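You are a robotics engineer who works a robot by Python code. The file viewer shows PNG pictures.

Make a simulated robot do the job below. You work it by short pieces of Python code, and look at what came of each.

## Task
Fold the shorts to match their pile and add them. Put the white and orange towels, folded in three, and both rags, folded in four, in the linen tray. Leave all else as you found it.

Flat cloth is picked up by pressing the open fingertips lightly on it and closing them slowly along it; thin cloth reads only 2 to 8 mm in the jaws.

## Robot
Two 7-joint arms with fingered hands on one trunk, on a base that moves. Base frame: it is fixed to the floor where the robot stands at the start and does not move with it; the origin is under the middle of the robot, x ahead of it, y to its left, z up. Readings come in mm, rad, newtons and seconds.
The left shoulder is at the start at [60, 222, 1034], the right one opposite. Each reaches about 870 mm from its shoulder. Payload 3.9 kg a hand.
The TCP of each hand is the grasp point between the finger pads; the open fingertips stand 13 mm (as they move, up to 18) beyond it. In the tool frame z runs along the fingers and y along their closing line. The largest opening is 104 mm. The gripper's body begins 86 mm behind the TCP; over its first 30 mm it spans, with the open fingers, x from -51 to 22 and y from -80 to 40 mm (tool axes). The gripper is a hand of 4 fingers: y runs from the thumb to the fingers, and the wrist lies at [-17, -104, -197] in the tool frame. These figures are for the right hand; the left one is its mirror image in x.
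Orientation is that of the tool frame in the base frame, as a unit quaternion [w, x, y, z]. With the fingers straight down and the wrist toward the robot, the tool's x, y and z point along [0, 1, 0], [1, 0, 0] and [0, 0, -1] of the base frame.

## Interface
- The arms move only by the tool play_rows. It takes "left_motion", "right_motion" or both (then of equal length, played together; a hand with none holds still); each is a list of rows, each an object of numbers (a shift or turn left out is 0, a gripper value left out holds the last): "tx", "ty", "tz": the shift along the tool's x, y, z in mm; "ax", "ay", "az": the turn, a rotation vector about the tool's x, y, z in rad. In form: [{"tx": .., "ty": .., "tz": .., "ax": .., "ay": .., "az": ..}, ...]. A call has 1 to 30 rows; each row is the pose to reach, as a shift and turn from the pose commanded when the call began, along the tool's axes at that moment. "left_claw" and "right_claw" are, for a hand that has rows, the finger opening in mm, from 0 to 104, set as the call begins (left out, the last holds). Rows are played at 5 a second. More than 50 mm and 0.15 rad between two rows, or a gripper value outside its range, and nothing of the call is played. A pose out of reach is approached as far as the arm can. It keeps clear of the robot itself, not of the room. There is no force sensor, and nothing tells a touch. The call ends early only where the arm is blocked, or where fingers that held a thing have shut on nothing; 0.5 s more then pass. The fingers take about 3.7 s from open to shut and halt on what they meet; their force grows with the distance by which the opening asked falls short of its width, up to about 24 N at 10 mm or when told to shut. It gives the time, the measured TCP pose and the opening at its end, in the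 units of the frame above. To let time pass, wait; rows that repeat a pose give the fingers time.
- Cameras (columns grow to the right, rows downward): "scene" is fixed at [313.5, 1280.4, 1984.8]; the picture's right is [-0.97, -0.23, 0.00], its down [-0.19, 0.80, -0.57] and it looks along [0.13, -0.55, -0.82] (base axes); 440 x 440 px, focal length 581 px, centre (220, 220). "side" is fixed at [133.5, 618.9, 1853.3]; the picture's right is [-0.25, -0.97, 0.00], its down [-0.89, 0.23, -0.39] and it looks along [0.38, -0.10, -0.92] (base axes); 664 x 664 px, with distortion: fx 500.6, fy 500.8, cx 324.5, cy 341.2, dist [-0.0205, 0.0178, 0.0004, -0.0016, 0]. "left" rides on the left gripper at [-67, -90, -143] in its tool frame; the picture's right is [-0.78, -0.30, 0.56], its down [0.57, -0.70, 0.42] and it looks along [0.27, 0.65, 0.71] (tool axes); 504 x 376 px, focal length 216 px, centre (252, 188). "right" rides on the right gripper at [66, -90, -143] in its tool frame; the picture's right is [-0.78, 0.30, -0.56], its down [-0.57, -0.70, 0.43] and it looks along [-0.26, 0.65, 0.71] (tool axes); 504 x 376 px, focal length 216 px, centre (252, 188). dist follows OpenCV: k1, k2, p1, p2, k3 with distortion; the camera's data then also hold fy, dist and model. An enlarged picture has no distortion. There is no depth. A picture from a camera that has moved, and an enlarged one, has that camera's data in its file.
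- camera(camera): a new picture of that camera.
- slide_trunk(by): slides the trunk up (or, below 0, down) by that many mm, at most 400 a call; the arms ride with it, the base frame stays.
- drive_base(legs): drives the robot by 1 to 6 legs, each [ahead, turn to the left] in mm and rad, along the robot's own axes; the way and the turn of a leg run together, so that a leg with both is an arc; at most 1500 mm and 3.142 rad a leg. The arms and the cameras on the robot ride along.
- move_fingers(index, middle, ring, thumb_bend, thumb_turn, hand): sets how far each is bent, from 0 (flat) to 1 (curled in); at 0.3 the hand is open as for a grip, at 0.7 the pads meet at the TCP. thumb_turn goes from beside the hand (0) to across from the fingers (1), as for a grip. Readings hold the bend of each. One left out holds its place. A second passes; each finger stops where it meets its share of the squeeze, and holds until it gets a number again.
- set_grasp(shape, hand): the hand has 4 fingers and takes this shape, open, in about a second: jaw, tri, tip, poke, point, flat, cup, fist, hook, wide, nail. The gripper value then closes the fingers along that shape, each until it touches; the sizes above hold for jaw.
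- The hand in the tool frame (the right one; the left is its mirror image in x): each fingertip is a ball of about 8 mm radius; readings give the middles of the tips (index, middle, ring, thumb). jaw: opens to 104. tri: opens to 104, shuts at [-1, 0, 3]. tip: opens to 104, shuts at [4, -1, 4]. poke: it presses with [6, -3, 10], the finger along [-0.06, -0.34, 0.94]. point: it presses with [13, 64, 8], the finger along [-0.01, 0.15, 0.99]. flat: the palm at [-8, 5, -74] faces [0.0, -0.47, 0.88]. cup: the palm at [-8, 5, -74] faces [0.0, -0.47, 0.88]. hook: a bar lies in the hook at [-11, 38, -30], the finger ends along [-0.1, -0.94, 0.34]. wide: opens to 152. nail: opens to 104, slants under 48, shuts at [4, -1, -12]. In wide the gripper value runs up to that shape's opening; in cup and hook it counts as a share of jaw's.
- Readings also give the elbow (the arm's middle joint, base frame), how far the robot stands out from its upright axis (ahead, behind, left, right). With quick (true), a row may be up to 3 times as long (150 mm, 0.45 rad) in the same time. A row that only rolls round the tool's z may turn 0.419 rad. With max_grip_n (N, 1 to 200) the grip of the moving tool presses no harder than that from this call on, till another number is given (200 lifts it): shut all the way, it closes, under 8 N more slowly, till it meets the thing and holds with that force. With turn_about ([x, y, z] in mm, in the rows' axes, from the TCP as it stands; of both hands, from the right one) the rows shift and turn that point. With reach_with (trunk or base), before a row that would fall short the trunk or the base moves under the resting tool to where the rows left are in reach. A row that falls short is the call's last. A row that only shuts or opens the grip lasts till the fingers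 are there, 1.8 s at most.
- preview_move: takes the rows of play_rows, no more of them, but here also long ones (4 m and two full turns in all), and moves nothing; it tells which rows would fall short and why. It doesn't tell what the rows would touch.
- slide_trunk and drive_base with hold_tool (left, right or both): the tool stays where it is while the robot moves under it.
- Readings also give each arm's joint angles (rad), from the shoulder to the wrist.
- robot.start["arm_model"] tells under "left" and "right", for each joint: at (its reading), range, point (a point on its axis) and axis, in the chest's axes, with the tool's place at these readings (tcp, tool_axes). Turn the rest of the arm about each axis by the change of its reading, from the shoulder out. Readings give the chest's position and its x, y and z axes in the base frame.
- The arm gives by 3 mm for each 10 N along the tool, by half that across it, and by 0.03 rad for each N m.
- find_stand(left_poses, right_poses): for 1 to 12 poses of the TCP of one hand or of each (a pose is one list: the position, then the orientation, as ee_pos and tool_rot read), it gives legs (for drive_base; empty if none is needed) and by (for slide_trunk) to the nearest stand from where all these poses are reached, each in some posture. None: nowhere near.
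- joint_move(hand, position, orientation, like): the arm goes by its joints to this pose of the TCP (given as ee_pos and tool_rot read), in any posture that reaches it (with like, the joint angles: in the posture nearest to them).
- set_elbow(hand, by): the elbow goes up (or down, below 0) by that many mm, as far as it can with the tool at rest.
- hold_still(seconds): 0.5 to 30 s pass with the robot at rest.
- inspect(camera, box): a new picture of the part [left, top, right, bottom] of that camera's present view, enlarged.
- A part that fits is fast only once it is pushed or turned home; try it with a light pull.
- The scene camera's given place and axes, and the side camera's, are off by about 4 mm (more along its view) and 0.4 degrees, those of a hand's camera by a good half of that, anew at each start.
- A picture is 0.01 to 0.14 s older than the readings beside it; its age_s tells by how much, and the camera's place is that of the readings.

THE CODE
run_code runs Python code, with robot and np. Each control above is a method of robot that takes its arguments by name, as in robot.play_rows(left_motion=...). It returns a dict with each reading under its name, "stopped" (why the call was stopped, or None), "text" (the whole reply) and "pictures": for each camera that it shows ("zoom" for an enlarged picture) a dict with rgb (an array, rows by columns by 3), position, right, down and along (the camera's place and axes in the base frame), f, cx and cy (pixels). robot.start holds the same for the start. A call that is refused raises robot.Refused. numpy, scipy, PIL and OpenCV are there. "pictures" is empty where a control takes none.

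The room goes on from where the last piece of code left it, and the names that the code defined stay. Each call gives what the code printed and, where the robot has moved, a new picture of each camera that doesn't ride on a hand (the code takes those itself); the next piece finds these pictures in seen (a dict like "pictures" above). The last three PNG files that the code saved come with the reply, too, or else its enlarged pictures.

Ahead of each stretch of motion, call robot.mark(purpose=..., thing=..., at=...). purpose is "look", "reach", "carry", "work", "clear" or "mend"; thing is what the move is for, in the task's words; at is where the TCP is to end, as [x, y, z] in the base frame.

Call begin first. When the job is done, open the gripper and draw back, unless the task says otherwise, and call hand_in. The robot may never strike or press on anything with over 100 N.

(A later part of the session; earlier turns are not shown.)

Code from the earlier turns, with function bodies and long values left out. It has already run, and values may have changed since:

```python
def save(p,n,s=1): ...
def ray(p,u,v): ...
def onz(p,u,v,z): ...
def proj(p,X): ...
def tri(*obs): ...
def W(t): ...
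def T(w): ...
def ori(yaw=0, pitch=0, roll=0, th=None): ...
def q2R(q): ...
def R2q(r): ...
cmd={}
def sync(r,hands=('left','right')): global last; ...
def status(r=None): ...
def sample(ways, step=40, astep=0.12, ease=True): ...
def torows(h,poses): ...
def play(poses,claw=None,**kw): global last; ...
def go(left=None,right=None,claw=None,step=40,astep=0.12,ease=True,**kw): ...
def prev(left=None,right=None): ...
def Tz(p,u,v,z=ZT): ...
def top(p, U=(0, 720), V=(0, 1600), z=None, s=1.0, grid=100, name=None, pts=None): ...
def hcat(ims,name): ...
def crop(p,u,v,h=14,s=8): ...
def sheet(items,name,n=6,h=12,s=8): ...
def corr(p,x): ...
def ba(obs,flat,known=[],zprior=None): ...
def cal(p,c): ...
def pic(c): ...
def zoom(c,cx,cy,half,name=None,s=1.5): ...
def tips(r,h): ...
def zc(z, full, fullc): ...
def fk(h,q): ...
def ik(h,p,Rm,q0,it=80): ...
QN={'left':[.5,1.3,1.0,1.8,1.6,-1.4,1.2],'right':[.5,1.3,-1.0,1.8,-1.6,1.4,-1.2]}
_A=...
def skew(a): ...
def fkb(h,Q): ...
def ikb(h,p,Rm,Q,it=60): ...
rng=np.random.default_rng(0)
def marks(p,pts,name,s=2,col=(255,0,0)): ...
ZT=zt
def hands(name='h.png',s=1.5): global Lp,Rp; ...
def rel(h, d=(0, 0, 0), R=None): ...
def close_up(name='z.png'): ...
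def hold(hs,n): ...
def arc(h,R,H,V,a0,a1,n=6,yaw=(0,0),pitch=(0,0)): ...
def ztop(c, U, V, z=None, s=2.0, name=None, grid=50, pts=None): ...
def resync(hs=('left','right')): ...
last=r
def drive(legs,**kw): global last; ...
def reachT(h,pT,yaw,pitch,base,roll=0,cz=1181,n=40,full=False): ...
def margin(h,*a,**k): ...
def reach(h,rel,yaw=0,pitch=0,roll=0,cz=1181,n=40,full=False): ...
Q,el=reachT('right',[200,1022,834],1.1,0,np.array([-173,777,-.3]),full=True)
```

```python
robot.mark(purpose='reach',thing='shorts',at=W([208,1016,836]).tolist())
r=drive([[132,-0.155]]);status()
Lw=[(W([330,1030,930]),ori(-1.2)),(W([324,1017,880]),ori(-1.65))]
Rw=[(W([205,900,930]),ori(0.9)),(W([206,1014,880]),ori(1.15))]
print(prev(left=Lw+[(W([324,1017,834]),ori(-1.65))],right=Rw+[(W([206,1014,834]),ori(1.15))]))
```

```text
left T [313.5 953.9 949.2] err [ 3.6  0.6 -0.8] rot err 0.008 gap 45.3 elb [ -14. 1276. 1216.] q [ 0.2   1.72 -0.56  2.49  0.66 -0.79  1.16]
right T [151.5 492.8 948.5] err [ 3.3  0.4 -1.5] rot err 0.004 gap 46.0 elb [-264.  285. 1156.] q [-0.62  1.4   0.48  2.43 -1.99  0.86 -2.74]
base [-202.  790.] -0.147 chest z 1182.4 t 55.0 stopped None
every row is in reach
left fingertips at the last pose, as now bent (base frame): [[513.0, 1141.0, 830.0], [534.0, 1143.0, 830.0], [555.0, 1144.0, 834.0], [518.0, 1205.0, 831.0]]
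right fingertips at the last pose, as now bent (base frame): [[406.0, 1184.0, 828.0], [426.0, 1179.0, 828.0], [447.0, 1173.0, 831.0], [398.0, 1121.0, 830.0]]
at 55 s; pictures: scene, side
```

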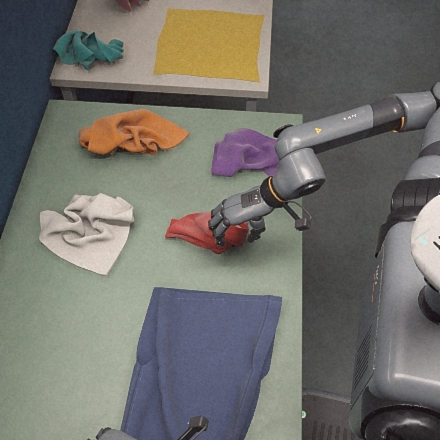

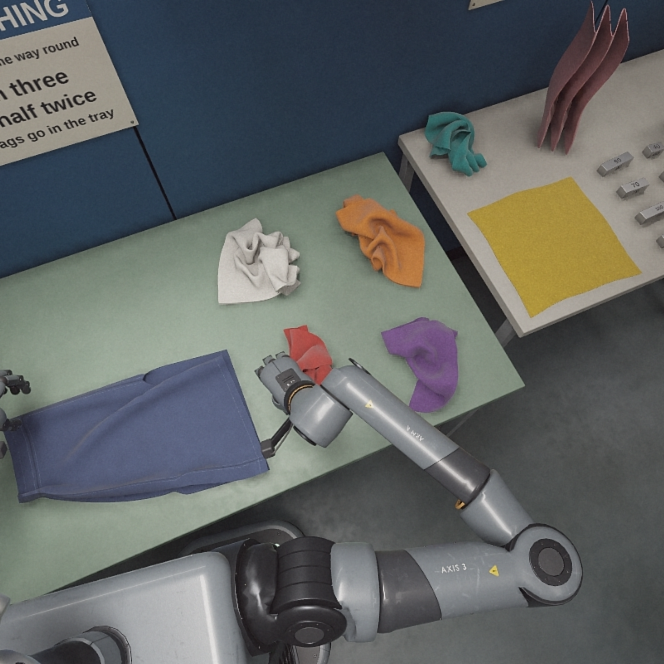

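```python
r=go(left=Lw,right=Rw,claw=dict(left=52,right=52),astep=.14);status();hands()
def tipsT(h): return np.array([T(x) for x in tips(last,h)]).round(0)
print(tipsT('left'),tipsT('right'))
hcat([top(Lp,(120,420),(900,1120),ZT+8,2.4,50,pts=np.r_[tipsT('left'),tipsT('right')]),top(Rp,(120,420),(900,1120),ZT+8,2.4,50,pts=np.r_[tipsT('left'),tipsT('right')])],'t.png')
```

```text
left T [ 325.5 1017.3  880.5] err [1.5 0.5 0.5] rot err 0.008 gap 50.8 elb [  36. 1257. 1152.] q [ 0.46  1.43 -0.58  1.86  2.03 -1.15 -1.16]
right T [ 209.2 1014.3  877.8] err [ 3.1  0.8 -2.2] rot err 0.006 gap 51.1 elb [ 134.  576. 1110.] q [ 1.31  0.12 -1.3   1.38 -2.02  0.89 -2.9 ]
base [-202.  790.] -0.147 chest z 1182.3 t 58.7 stopped None
[[ 313.  985.  877.]
 [ 334.  984.  876.]
 [ 355.  981.  880.]
 [ 328. 1052.  877.]] [[ 214. 1050.  873.]
 [ 233. 1041.  874.]
 [ 253. 1032.  877.]
 [ 195.  983.  875.]]
Traceback (most recent call last):
  File "code34", line 5, in <module>
    hcat([top(Lp,(120,420),(900,1120),ZT+8,2.4,50,pts=np.r_[tipsT('left'),tipsT('right')]),top(Rp,(120,420),(900,1120),ZT+8,2.4,50,pts=np.r_[tipsT('left'),tipsT('right')])],'t.png')
          ~~~^^^^^^^^^^^^^^^^^^^^^^^^^^^^^^^^^^^^^^^^^^^^^^^^^^^^^^^^^^^^^^^^^^^^^^^^^^^^^
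  File "code8", line 19, in top
    for q in pts or []:
             ^^^^^^^^^
ValueError: The truth value of an array with more than one element is ambiguous. Use a.any() or a.all()
at 59 s; pictures: scene, side, h.png
```

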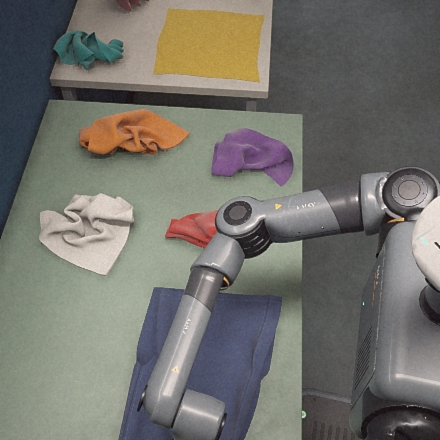

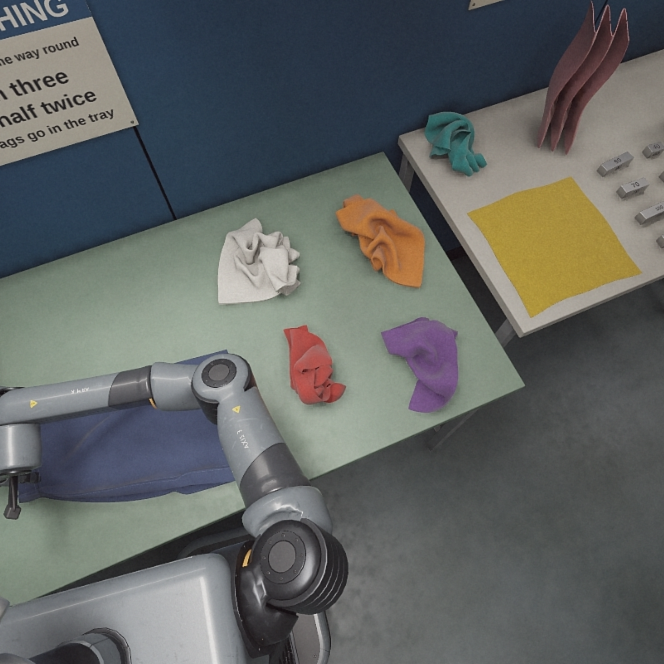

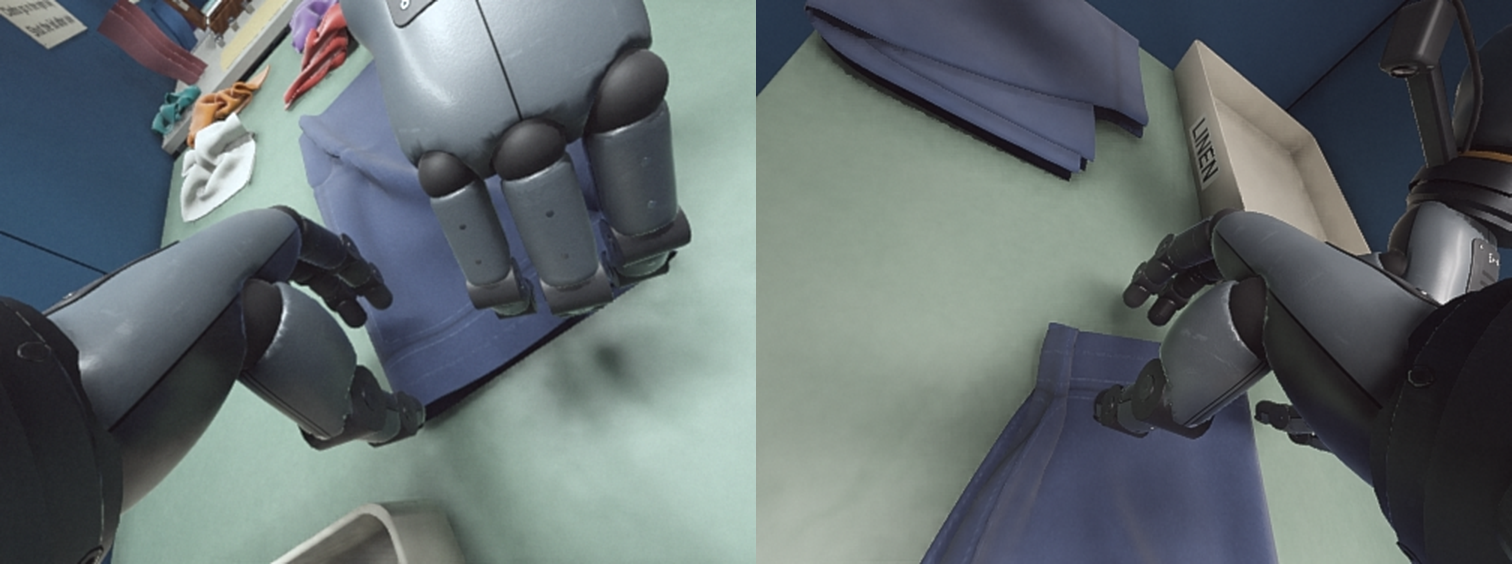

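```python
resync()
pts=list(np.r_[tipsT('left'),tipsT('right')])
hcat([top(Lp,(120,420),(900,1120),ZT+8,2.4,50,pts=pts),top(Rp,(120,420),(900,1120),ZT+8,2.4,50,pts=pts)],'t.png')
a=zoom('left',320,240,70,'a.png',2)
```

```text
at 59 s; pictures: t.png, a.png
```

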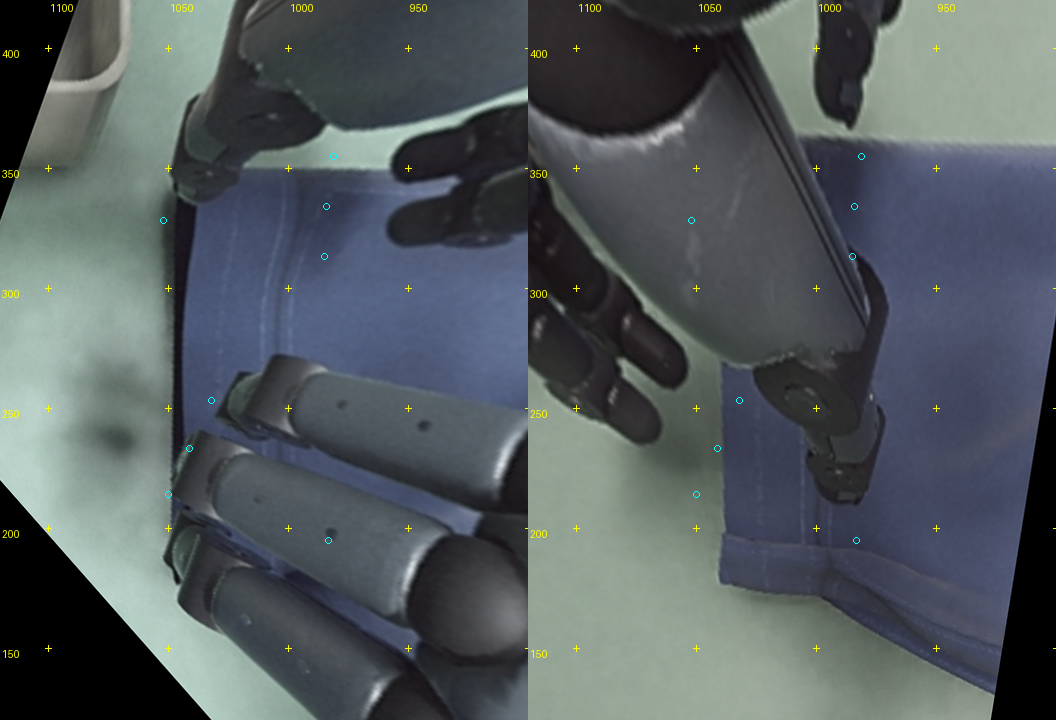

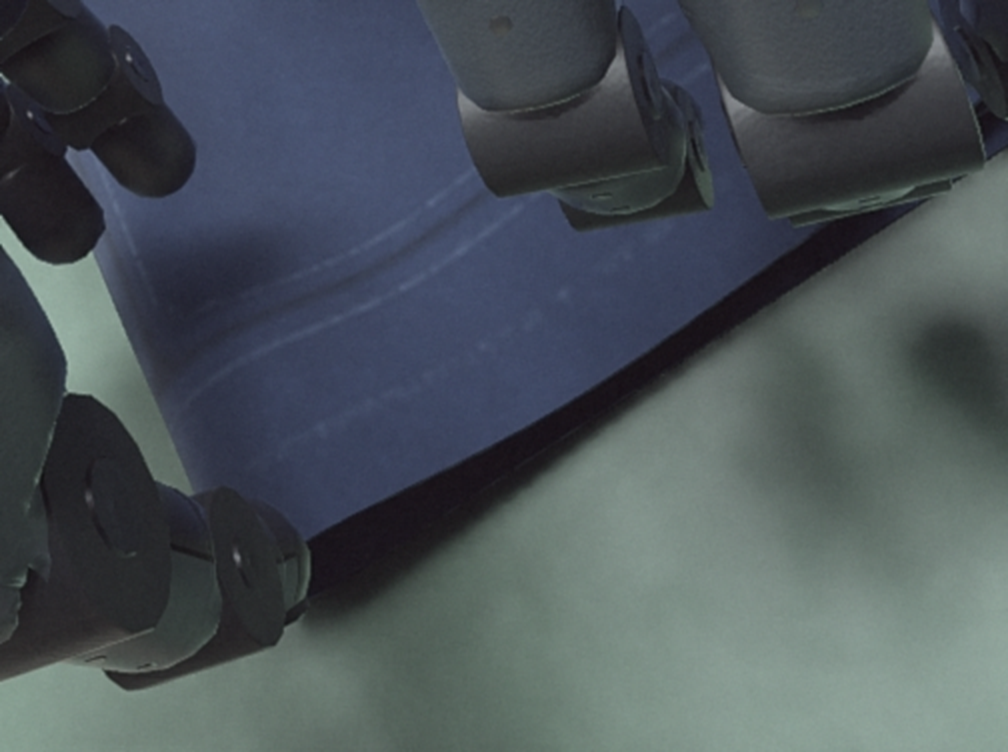

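```python
r=go(left=[(W([324,1004,850]),ori(-1.65)),(W([324,1003,835]),ori(-1.65))],right=[(W([208,1003,850]),ori(1.15)),(W([208,1002,835]),ori(1.15))],step=11);status()
close_up()
```

```text
left T [ 324.1 1003.7  834.6] err [ 0.   0.7 -0.4] rot err 0.009 gap 51.3 elb [  42. 1249. 1126.] q [ 0.44  1.34 -0.65  1.84  1.92 -1.09 -1.16]
right T [ 209.5 1002.5  837.4] err [1.4 0.7 2.4] rot err 0.006 gap 51.3 elb [ 133.  569. 1106.] q [ 1.3   0.14 -1.41  1.36 -2.01  0.78 -2.88]
base [-202.  790.] -0.147 chest z 1182.3 t 60.3 stopped None
at 60 s; pictures: scene, side, z.png
```

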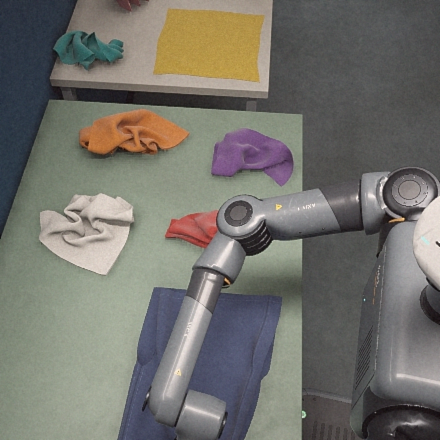

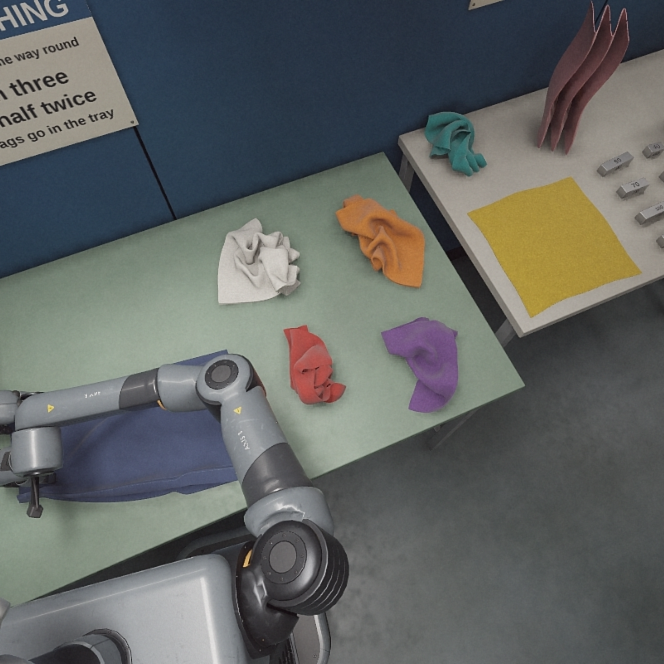

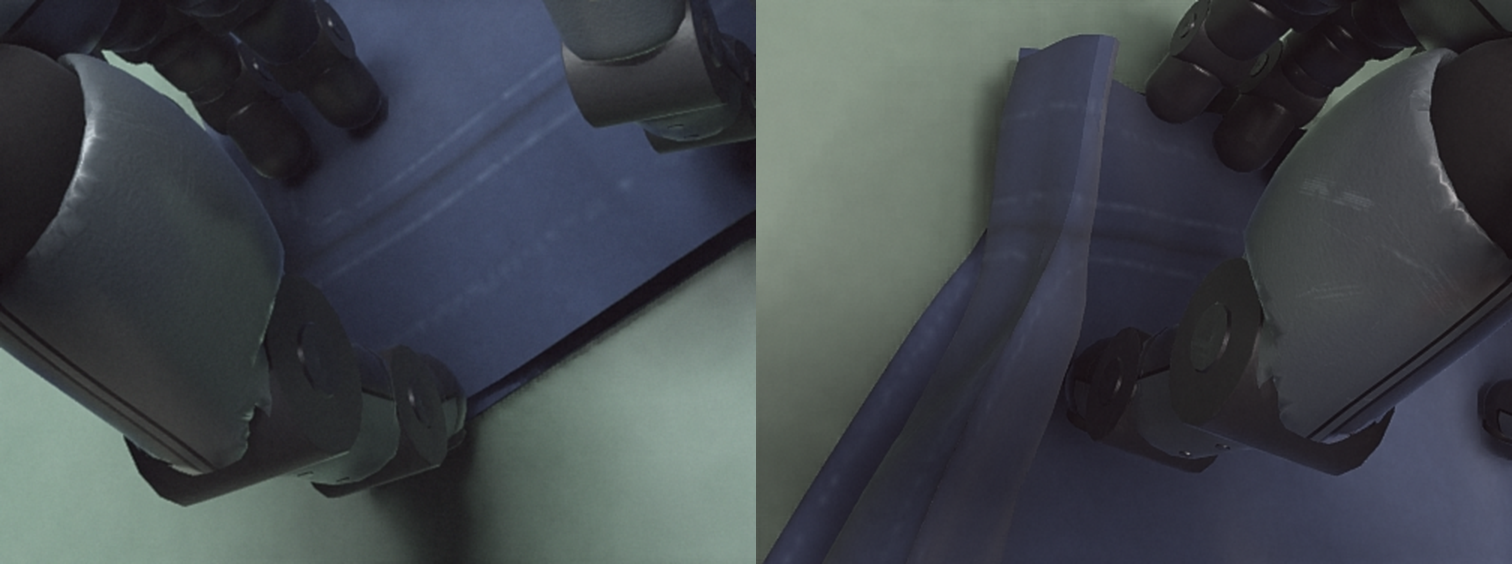

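```python
pl=rel('left',(0,0,-4))
r=play({'left':[pl]*11,'right':[cmd['right']]*11},claw=dict(left=0,right=0));status()
for h in('left','right'):print(r[h+'_fingertips'])
close_up('z0.png')
robot.mark(purpose='work',thing='shorts',at=W([208,530,860]).tolist())
r=go(left=[rel('left',(0,-5,22)),rel('left',(0,-50,76))],right=[rel('right',(0,-5,18)),rel('right',(0,-50,72))],step=22);status()
hands();close_up()
```

```text
left T [ 323.3 1001.5  833. ] err [-0.5 -1.5  2. ] rot err 0.008 gap 12.4 elb [  41. 1249. 1123.] q [ 0.44  1.33 -0.65  1.83  1.93 -1.09 -1.18]
right T [ 210.  1001.9  838.4] err [2.  0.2 3.4] rot err 0.008 gap 0.0 elb [ 133.  569. 1107.] q [ 1.3   0.14 -1.41  1.36 -2.01  0.78 -2.88]
base [-202.  790.] -0.147 chest z 1182.2 t 63.0 stopped None
[[-8.5, 17.6, 3.3], [11.6, 18.2, 4.1], [29.8, 12.8, -0.2], [-2.4, -0.9, 0.4]]
[[7.0, 4.8, 3.8], [-10.9, 9.0, 4.1], [-29.8, 1.6, 1.2], [-1.9, -12.3, 3.2]]
left T [323.5 953.6 905. ] err [-0.6  0.5 -2. ] rot err 0.008 gap 11.0 elb [  55. 1246. 1146.] q [ 0.56  1.37 -0.62  1.97  1.93 -1.13 -0.96]
right T [209.8 951.  907.4] err [ 1.9 -0.7  0.4] rot err 0.006 gap 0.0 elb [ 138.  511. 1145.] q [ 1.36  0.36 -1.34  1.61 -1.92  0.87 -2.87]
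base [-202.  790.] -0.147 chest z 1182.8 t 64.8 stopped None
at 65 s; pictures: scene, side, z0.png, h.png, z.png
```

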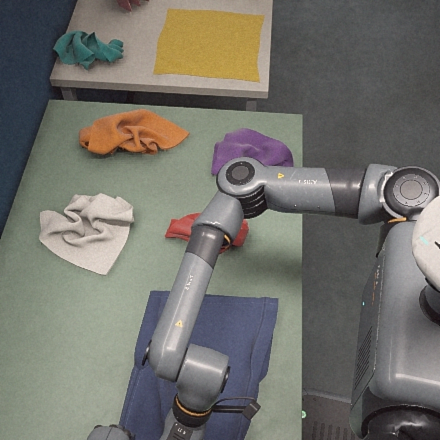

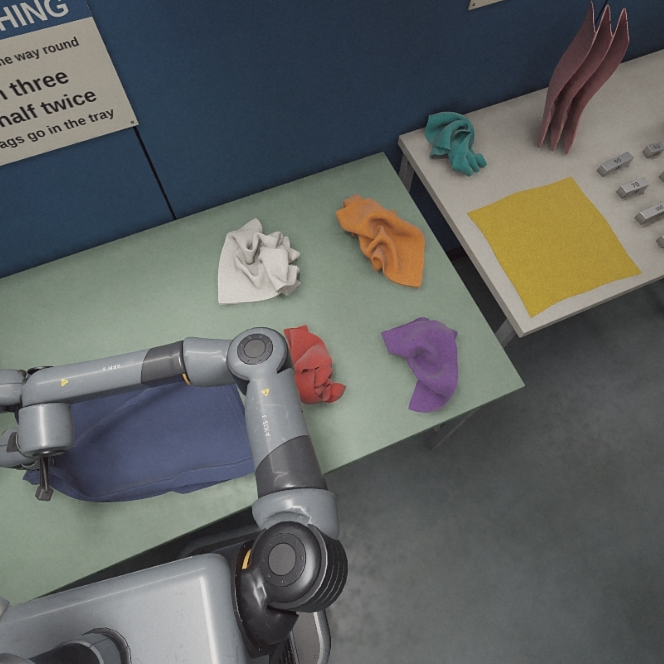

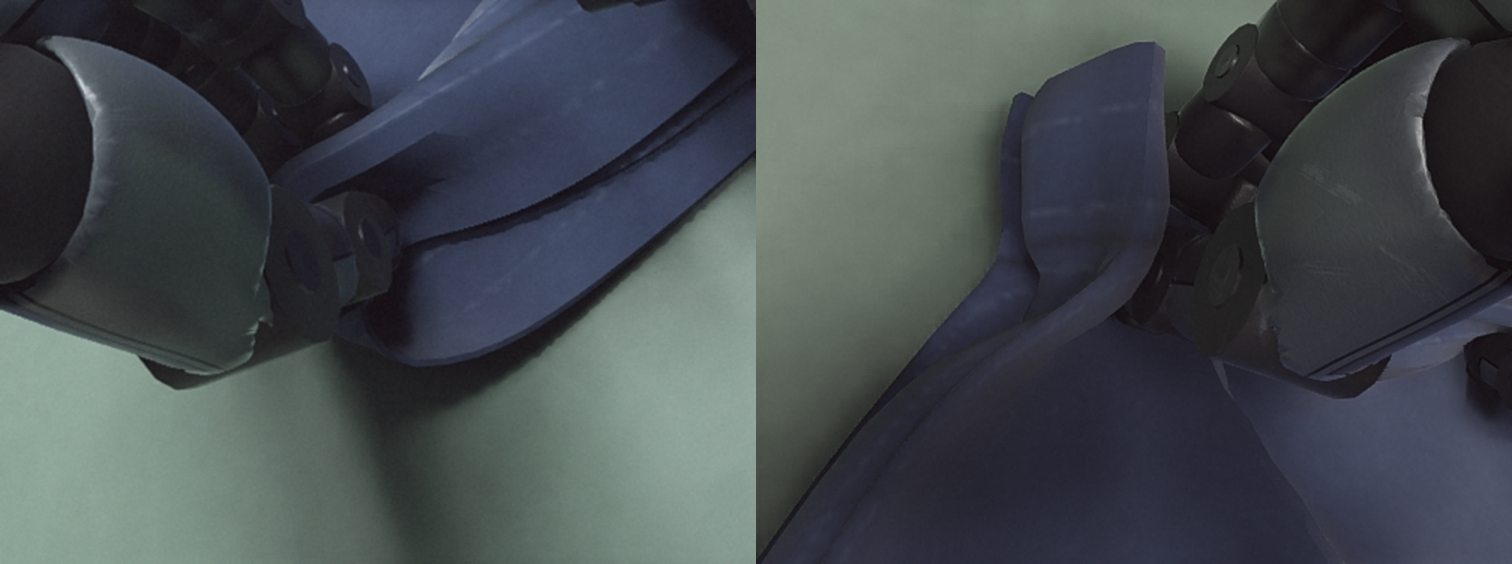

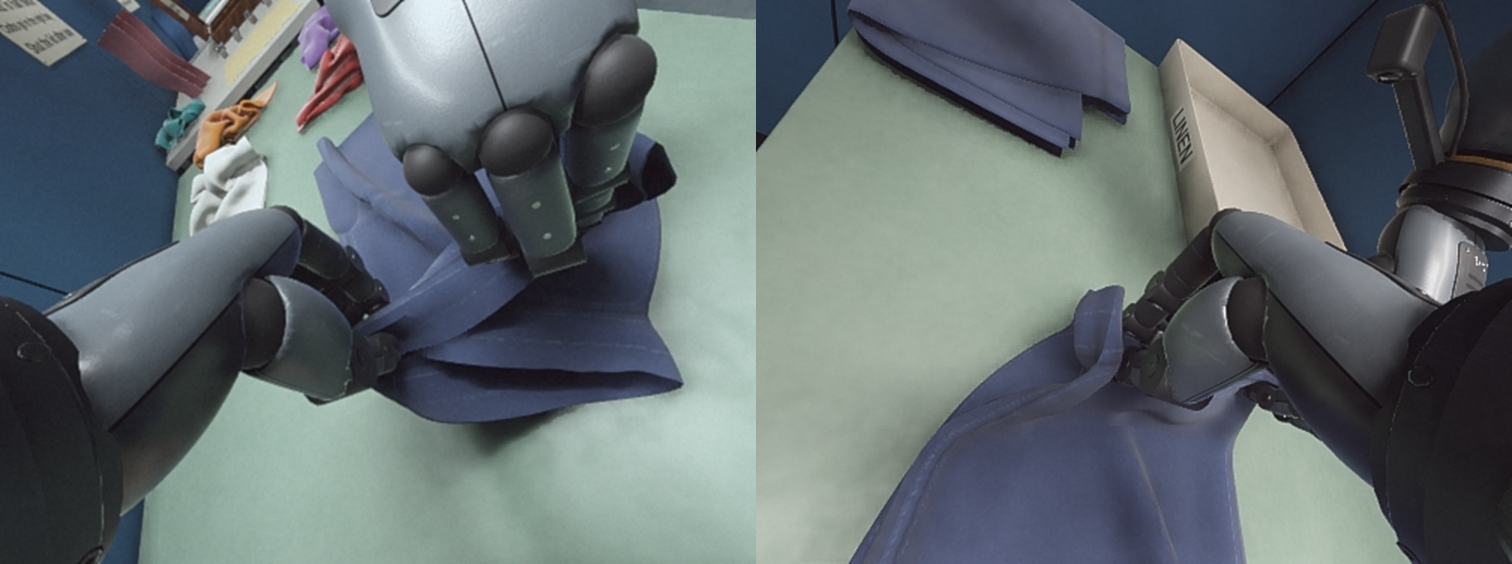

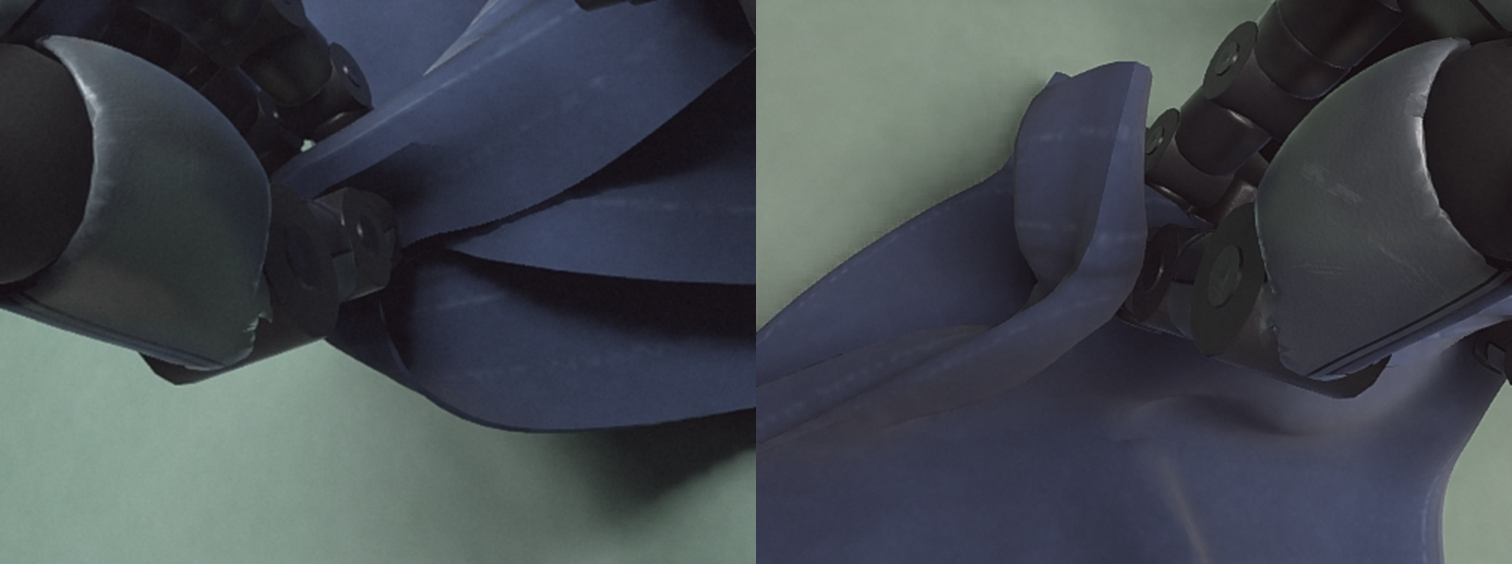

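```python
Sc_=pic('scene');print('hem',Tz(Sc_,149,291,ZT+5),Tz(Sc_,278,299,ZT+5))
Lw=[(W([323,860,980]),ori(-1.62,0)),(W([322,790,1030]),ori(-1.6,0)),(W([321,750,1030]),ori(-1.6,0)),(W([320,660,962]),ori(-1.55,-.05))]
Rw=[(W([207,858,980]),ori(1.15,.05)),(W([205,788,1030]),ori(1.15,.1)),(W([204,748,1030]),ori(1.15,.15)),(W([202,658,962]),ori(1.15,.25))]
Le=[(W([319,570,885]),ori(-1.5,-.1)),(W([318,540,862]),ori(-1.5,-.1))];Re=[(W([200,568,885]),ori(1.15,.35)),(W([199,538,862]),ori(1.15,.38))]
t=prev(left=Lw+Le,right=Rw+Re);print(t)
if t.startswith('every'):
    r=go(left=Lw,right=Rw,step=30);status();hands()
    im,q=ztop('scene',(0,420),(440,900),name='a.png',s=2)
```

```text
hem [338. 572. 827.] [ 51. 568. 827.]
left hand would fall short: row 6 (row 6: the arm would meet the other arm; short by 7.0 mm and 0.0 rad; the last pose is in reach with the trunk moved by -50.0 mm; with reach_with the robot looks for a place from which the rows are in reach)
right hand would fall short: row 2, 3, 4, 5, 6 (row 2: joint 7 at its end (1 is at the shoulder); short by 58.0 mm and 0.035 rad; another posture of the arm reaches the last pose; with reach_with the robot looks for a place from which the rows are in reach)
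left fingertips at the last pose, as now bent (base frame): [[580.0, 681.0, 854.0], [598.0, 686.0, 853.0], [617.0, 693.0, 858.0], [581.0, 700.0, 859.0]]
right fingertips at the last pose, as now bent (base frame): [[462.0, 687.0, 858.0], [480.0, 685.0, 860.0], [497.0, 674.0, 861.0], [466.0, 669.0, 854.0]]
at 65 s; pictures: scene, side
```

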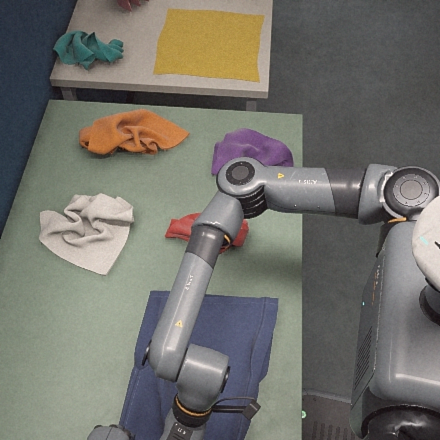

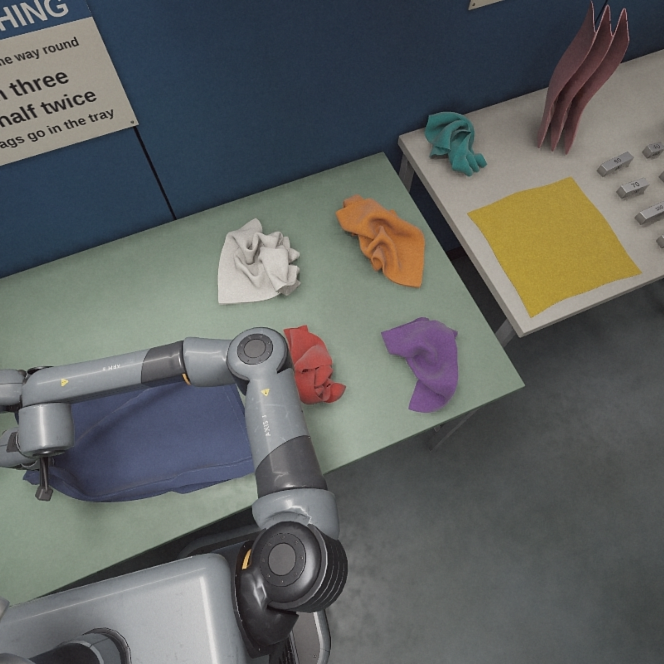

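```python
def short(t): return ' | '.join(l[:230] for l in t.split('\n') if 'fingertips' not in l)
for yr,pr,rr in[(1.15,0,0),(.9,0,0),(.9,.3,0),(1.15,0,.25),(1.15,0,-.25),(1.4,0,0),(1.4,.3,0)]:
    Rw=[(W([207,858,980]),ori((1.15+yr)/2,0,rr/2)),(W([205,788,1030]),ori(yr,pr*.3,rr)),(W([204,748,1030]),ori(yr,pr*.4,rr)),(W([202,658,962]),ori(yr,pr*.7,rr))]
    Re=[(W([200,568,885]),ori(yr,pr,rr)),(W([199,538,862]),ori(yr,pr,rr))]
    print(yr,pr,rr,short(prev(left=Lw+Le,right=Rw+Re)))
```

```text
1.15 0 0 left hand would fall short: row 5, 6 (row 5: the arm would meet the other arm; short by 112.0 mm and 0.07 rad; the last pose is in reach with the trunk moved by -50.0 mm; with reach_with the robot looks for a place from which the  | right hand would fall short: row 2, 3, 4, 5, 6 (row 2: joint 7 at its end (1 is at the shoulder); short by 59.0 mm and 0.0 rad; another posture of the arm reaches the last pose; with reach_with the robot looks for a place from whi
0.9 0 0 right hand would fall short: row 4, 5, 6 (row 4: joint 7 at its end (1 is at the shoulder); short by 46.0 mm and 0.0 rad; another posture of the arm reaches the last pose; with reach_with the robot looks for a place from which the
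0.9 0.3 0 right hand would fall short: row 4, 5 (row 4: joint 7 at its end (1 is at the shoulder); short by 52.0 mm and 0.052 rad; another posture of the arm reaches the last pose; with reach_with the robot looks for a place from which the 
1.15 0 0.25 left hand would fall short: row 4, 5, 6 (row 4: the arm would meet the other arm; short by 54.0 mm and 0.035 rad; the last pose is in reach with the trunk moved by -50.0 mm; with reach_with the robot looks for a place from which t | right hand would fall short: row 1, 2, 3, 4, 5, 6 (row 1: joint 7 at its end (1 is at the shoulder); short by 29.0 mm and 0.035 rad; another posture of the arm reaches the last pose; with reach_with the robot looks for a place fro
1.15 0 -0.25 right hand would fall short: row 3, 4, 5, 6 (row 3: joint 7 at its end (1 is at the shoulder); short by 4.0 mm and 0.0 rad; another posture of the arm reaches the last pose; with reach_with the robot looks for a place from which t
1.4 0 0 left hand would fall short: row 4, 5, 6 (row 4: the arm would meet the other arm; short by 82.0 mm and 0.052 rad; the last pose is in reach with the trunk moved by -50.0 mm; with reach_with the robot looks for a place from which t | right hand would fall short: row 1, 2, 3, 4, 5, 6 (row 1: joint 7 at its end (1 is at the shoulder); short by 51.0 mm and 0.052 rad; another posture of the arm reaches the last pose; with reach_with the robot looks for a place fro
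1.4 0.3 0 left hand would fall short: row 4, 5, 6 (row 4: the arm would meet the other arm; short by 81.0 mm and 0.052 rad; the last pose is in reach with the trunk moved by -50.0 mm; with reach_with the robot looks for a place from which t | right hand would fall short: row 1, 2, 3, 4, 5, 6 (row 1: joint 7 at its end (1 is at the shoulder); short by 51.0 mm and 0.052 rad; another posture of the arm reaches the last pose; with reach_with the robot looks for a place fro
at 65 s; pictures: scene, side
```

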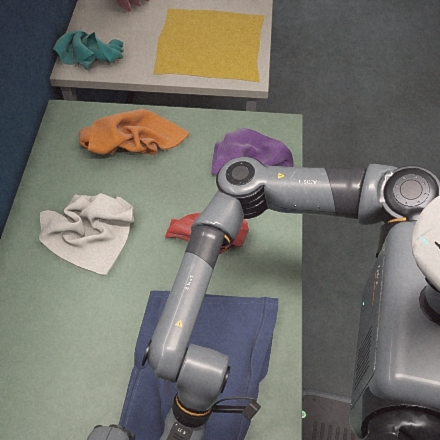

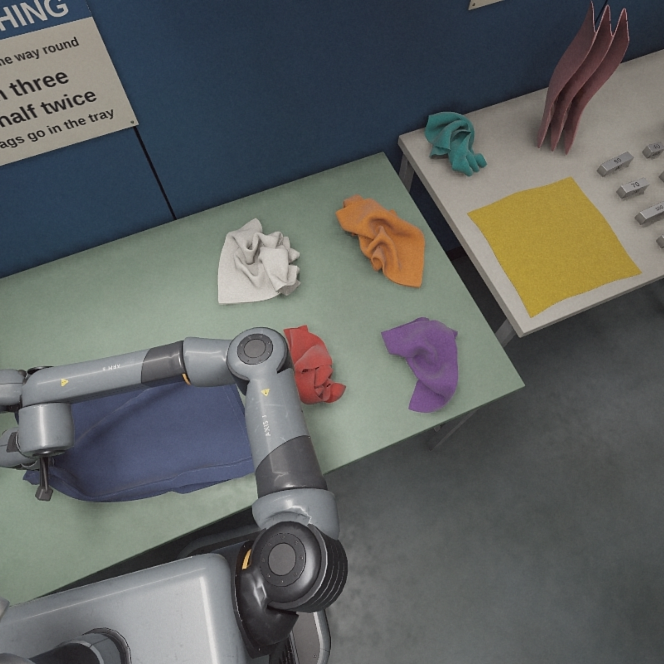

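```python
yr,pr,rr=.92,.35,-.25
Rw=[(W([207,858,980]),ori((1.15+yr)/2,0,rr/2)),(W([205,788,1030]),ori(yr,pr*.3,rr)),(W([204,748,1030]),ori(yr,pr*.4,rr)),(W([202,658,962]),ori(yr,pr*.7,rr))]
Re=[(W([200,570,885]),ori(yr,pr,rr)),(W([199,542,862]),ori(yr,pr,rr))]
Le=[(W([319,572,885]),ori(-1.5,-.1)),(W([318,544,862]),ori(-1.5,-.1))]
t=prev(left=Lw+Le,right=Rw+Re);print(short(t))
if t.startswith('every'):
    r=go(left=Lw,right=Rw,step=30);status();hands()
    im,q=ztop('scene',(0,420),(440,900),name='a.png',s=2)
```

```text
every row is in reach
left T [318.7 659.3 959.1] err [-1.2 -0.9 -2.9] rot err 0.009 gap 11.0 elb [ 190. 1073. 1121.] q [ 1.12  0.71 -1.01  1.84  1.42 -1.14 -0.16]
right T [202.7 657.1 960.9] err [ 0.9 -0.8 -1.1] rot err 0.003 gap 0.0 elb [ -78.  278. 1231.] q [ 1.1   1.56 -1.21  2.42 -2.12  0.5  -2.8 ]
base [-202.  790.] -0.147 chest z 1183.3 t 68.2 stopped None
at 68 s; pictures: scene, side, h.png, a.png
```

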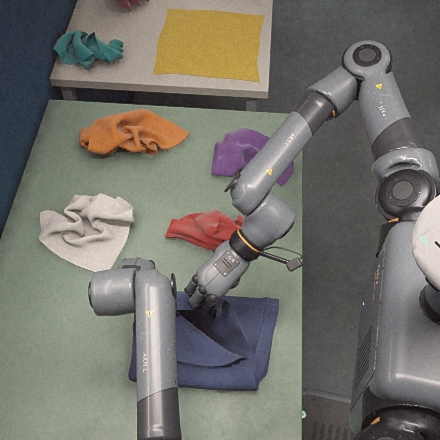

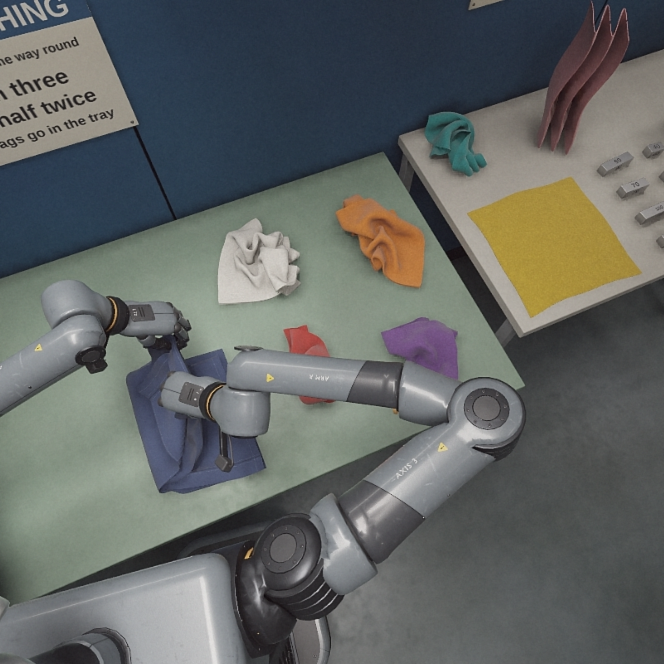

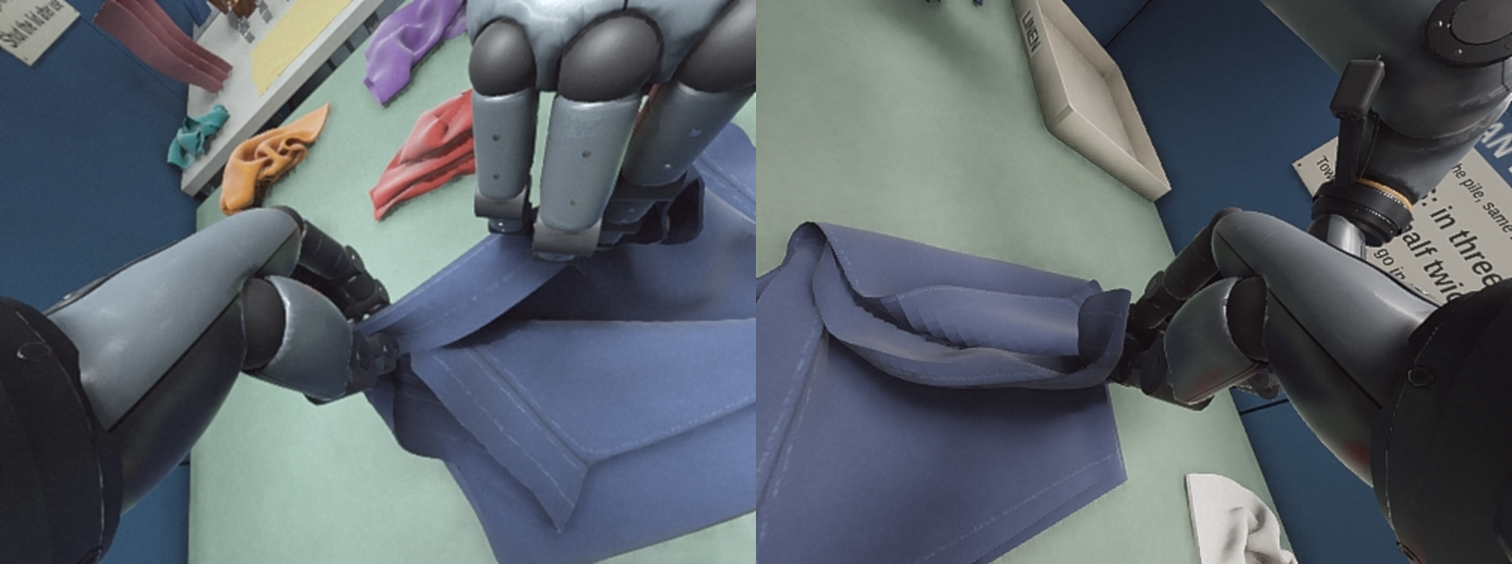

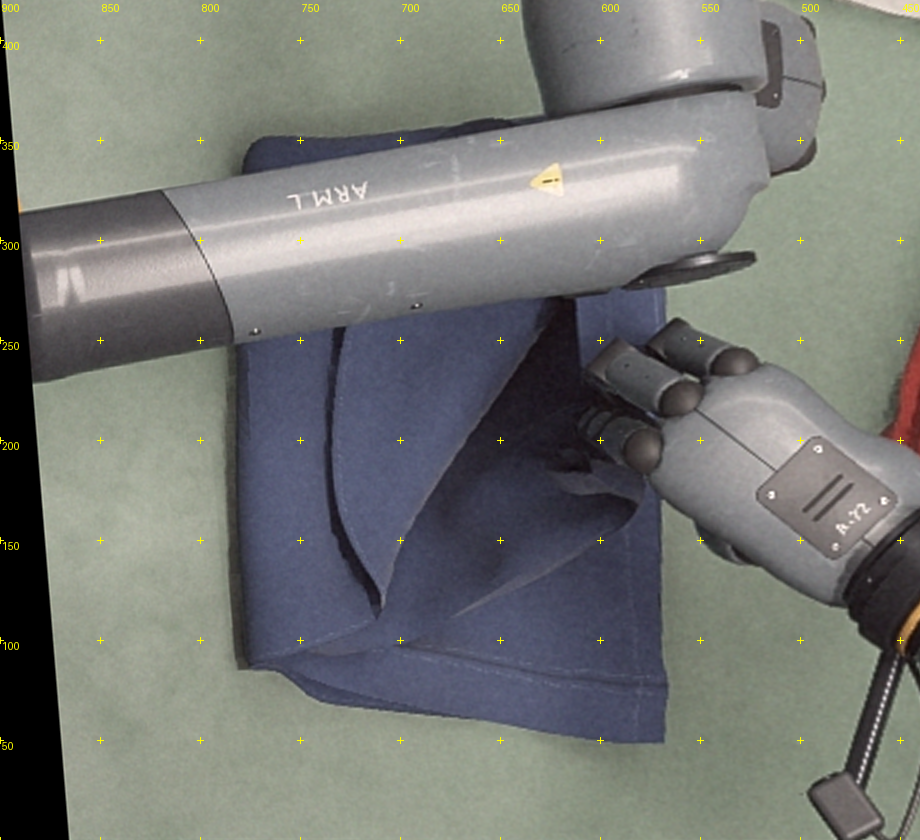

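```python
r=go(left=Le,right=Re,step=25);status();hands()
im,q=ztop('scene',(0,420),(440,900),ZT+12,name='a.png',s=2);im,q=ztop('side',(0,420),(440,900),ZT+12,name='b.png',s=2)
```

```text
left T [316.4 544.  858.6] err [-1.6 -0.2 -3.4] rot err 0.007 gap 11.0 elb [ 188.  952. 1086.] q [ 1.17  0.29 -1.2   1.39  1.23 -1.01 -0.1 ]
right T [200.2 542.5 861.4] err [ 1.1  0.7 -0.6] rot err 0.006 gap 0.0 elb [-119.  273. 1245.] q [ 1.17  1.71 -1.74  2.19 -2.43 -0.11 -2.77]
base [-202.  790.] -0.147 chest z 1182.0 t 70.4 stopped None
at 70 s; pictures: scene, side, h.png, a.png, b.png
```

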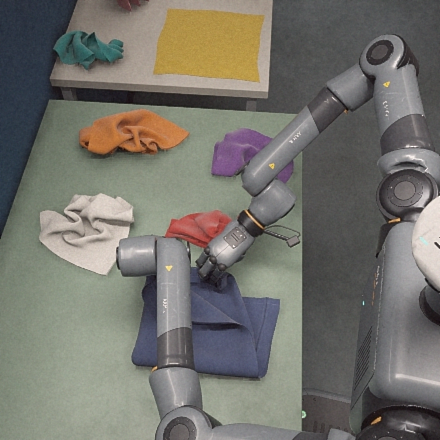

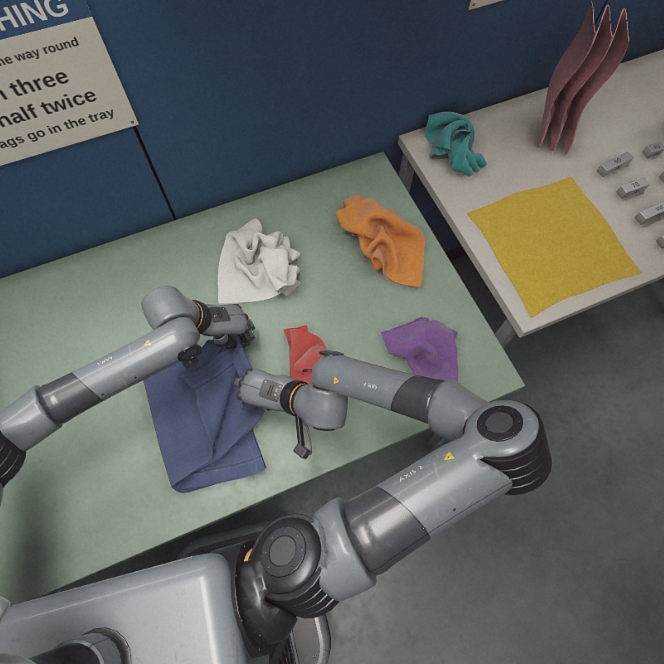

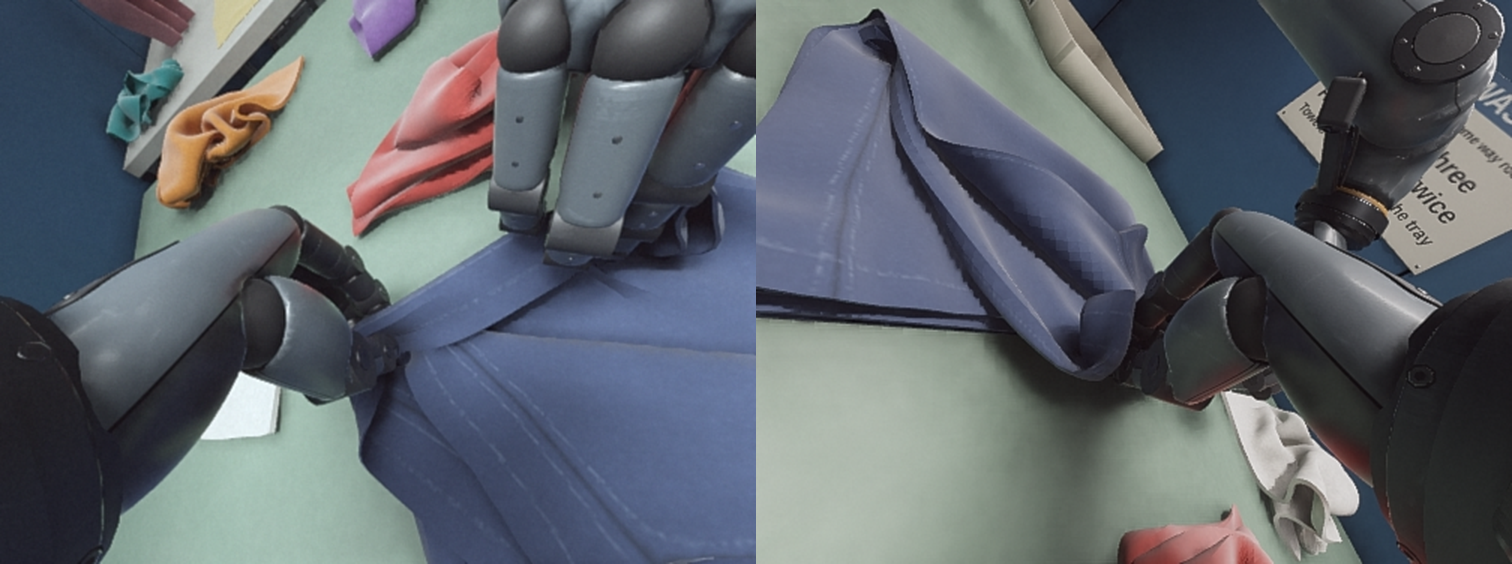

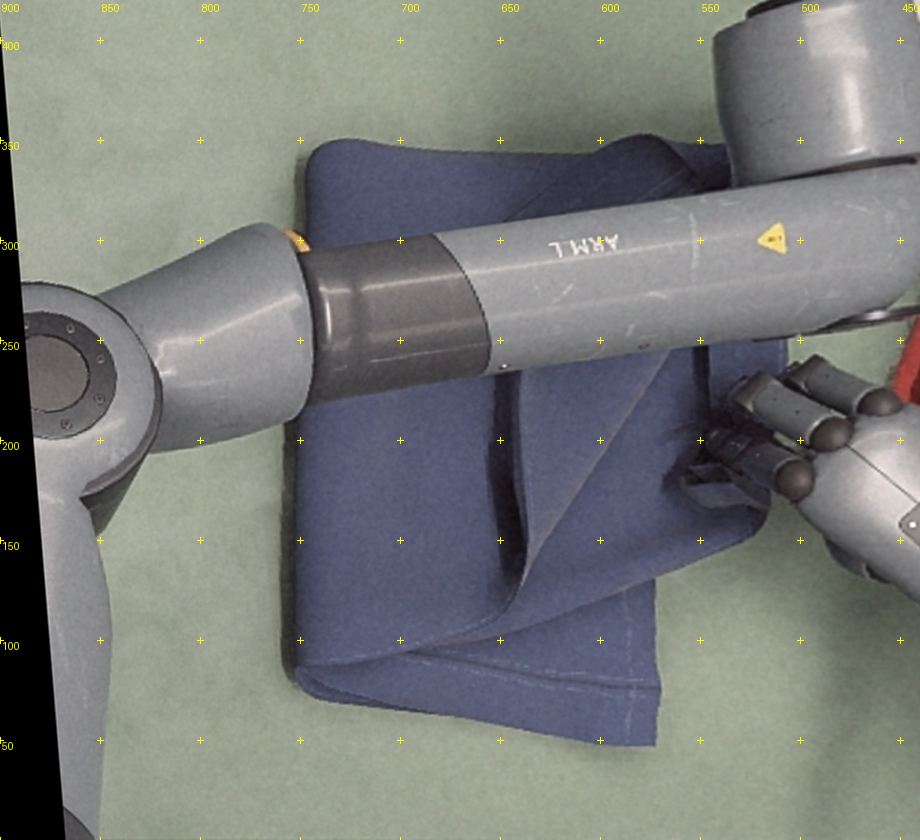

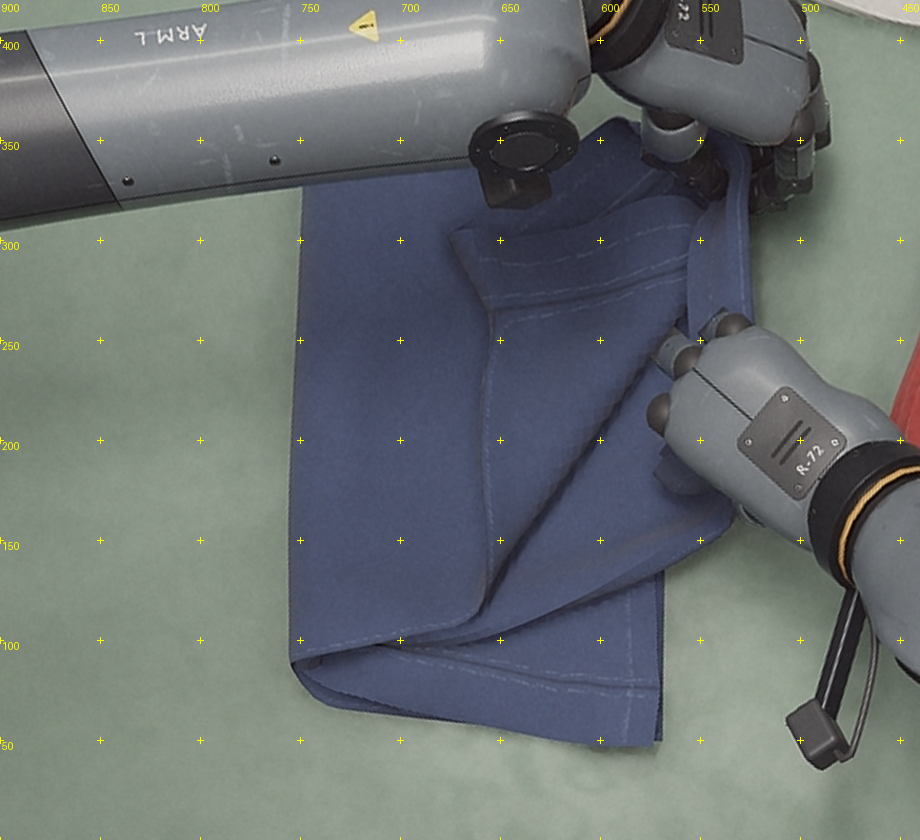

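```python
robot.mark(purpose='clear',thing='shorts',at=W([190,490,960]).tolist())
r=play({'left':[rel('left',(0,-3*i,0)) for i in range(1,6)],'right':[rel('right',(0,-3*i,-1*i)) for i in range(1,6)]},claw=dict(left=44,right=44))
r=go(left=[rel('left',(0,-18,8)),rel('left',(5,-22,50)),(W([360,600,990]),ori(-1.2,0))],right=[rel('right',(0,-18,10)),rel('right',(-3,-25,55)),(W([160,470,975]),ori(.6,.1,-.1))],step=25);status()
im,q=ztop('scene',(0,420),(420,880),ZT+12,name='a.png',s=2);im,q=ztop('side',(0,420),(420,880),ZT+12,name='b.png',s=2);hands()
```

```text
STOP None ['left', 'right'] clock: 73.0
left_ee_pos: [592.0, 667.7, 900.4]
left_tool_rot: [-0.05, 0.993, 0.107, -0.003]
left_finger_gap: 43.9
left_shape: jaw
left_bend: [0.53, 0.53, 0.53, 0.53, 1.0]
left_fingertips: [[-8.9, 28.5, 3.7], [10.5, 30.0, 3.9], [31.9, 30.0, 0.4], [-0.6, -31.9, 3.2]]
left_joint angles: [1.279, 0.194, -1.166, 1.265, 1.29, -1.047, -0.108]
left_elbow: [401.1, 1052.0, 1111.9]
right_ee_pos: [469.8, 645.4, 896.7]
right_tool_rot: [0.162, 0.265, 0.941, 0.138]
right_finger_gap: 43.7
right_shape: jaw
right_bend: [0.53, 0.53, 0.53, 0.54, 1.0]
right_fingertips: [[9.2, 30.2, 4.4], [-10.9, 29.5, 3.3], [-31.9,
left T [321.9 508.  900.4] err [0. 0. 0.] rot err 0.000 gap 43.9 elb [ 189.  916. 1112.] q [ 1.28  0.19 -1.17  1.26  1.29 -1.05 -0.11]
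right T [197.7 503.9 896.7] err [0. 0. 0.] rot err 0.000 gap 43.7 elb [-148.  282. 1287.] q [ 2.    1.83 -2.51  2.25 -2.88 -0.16 -2.27]
base [-202.  790.] -0.147 chest z 1182.9 t 73.0 stopped None
at 73 s; pictures: scene, side, a.png, b.png, h.png
```

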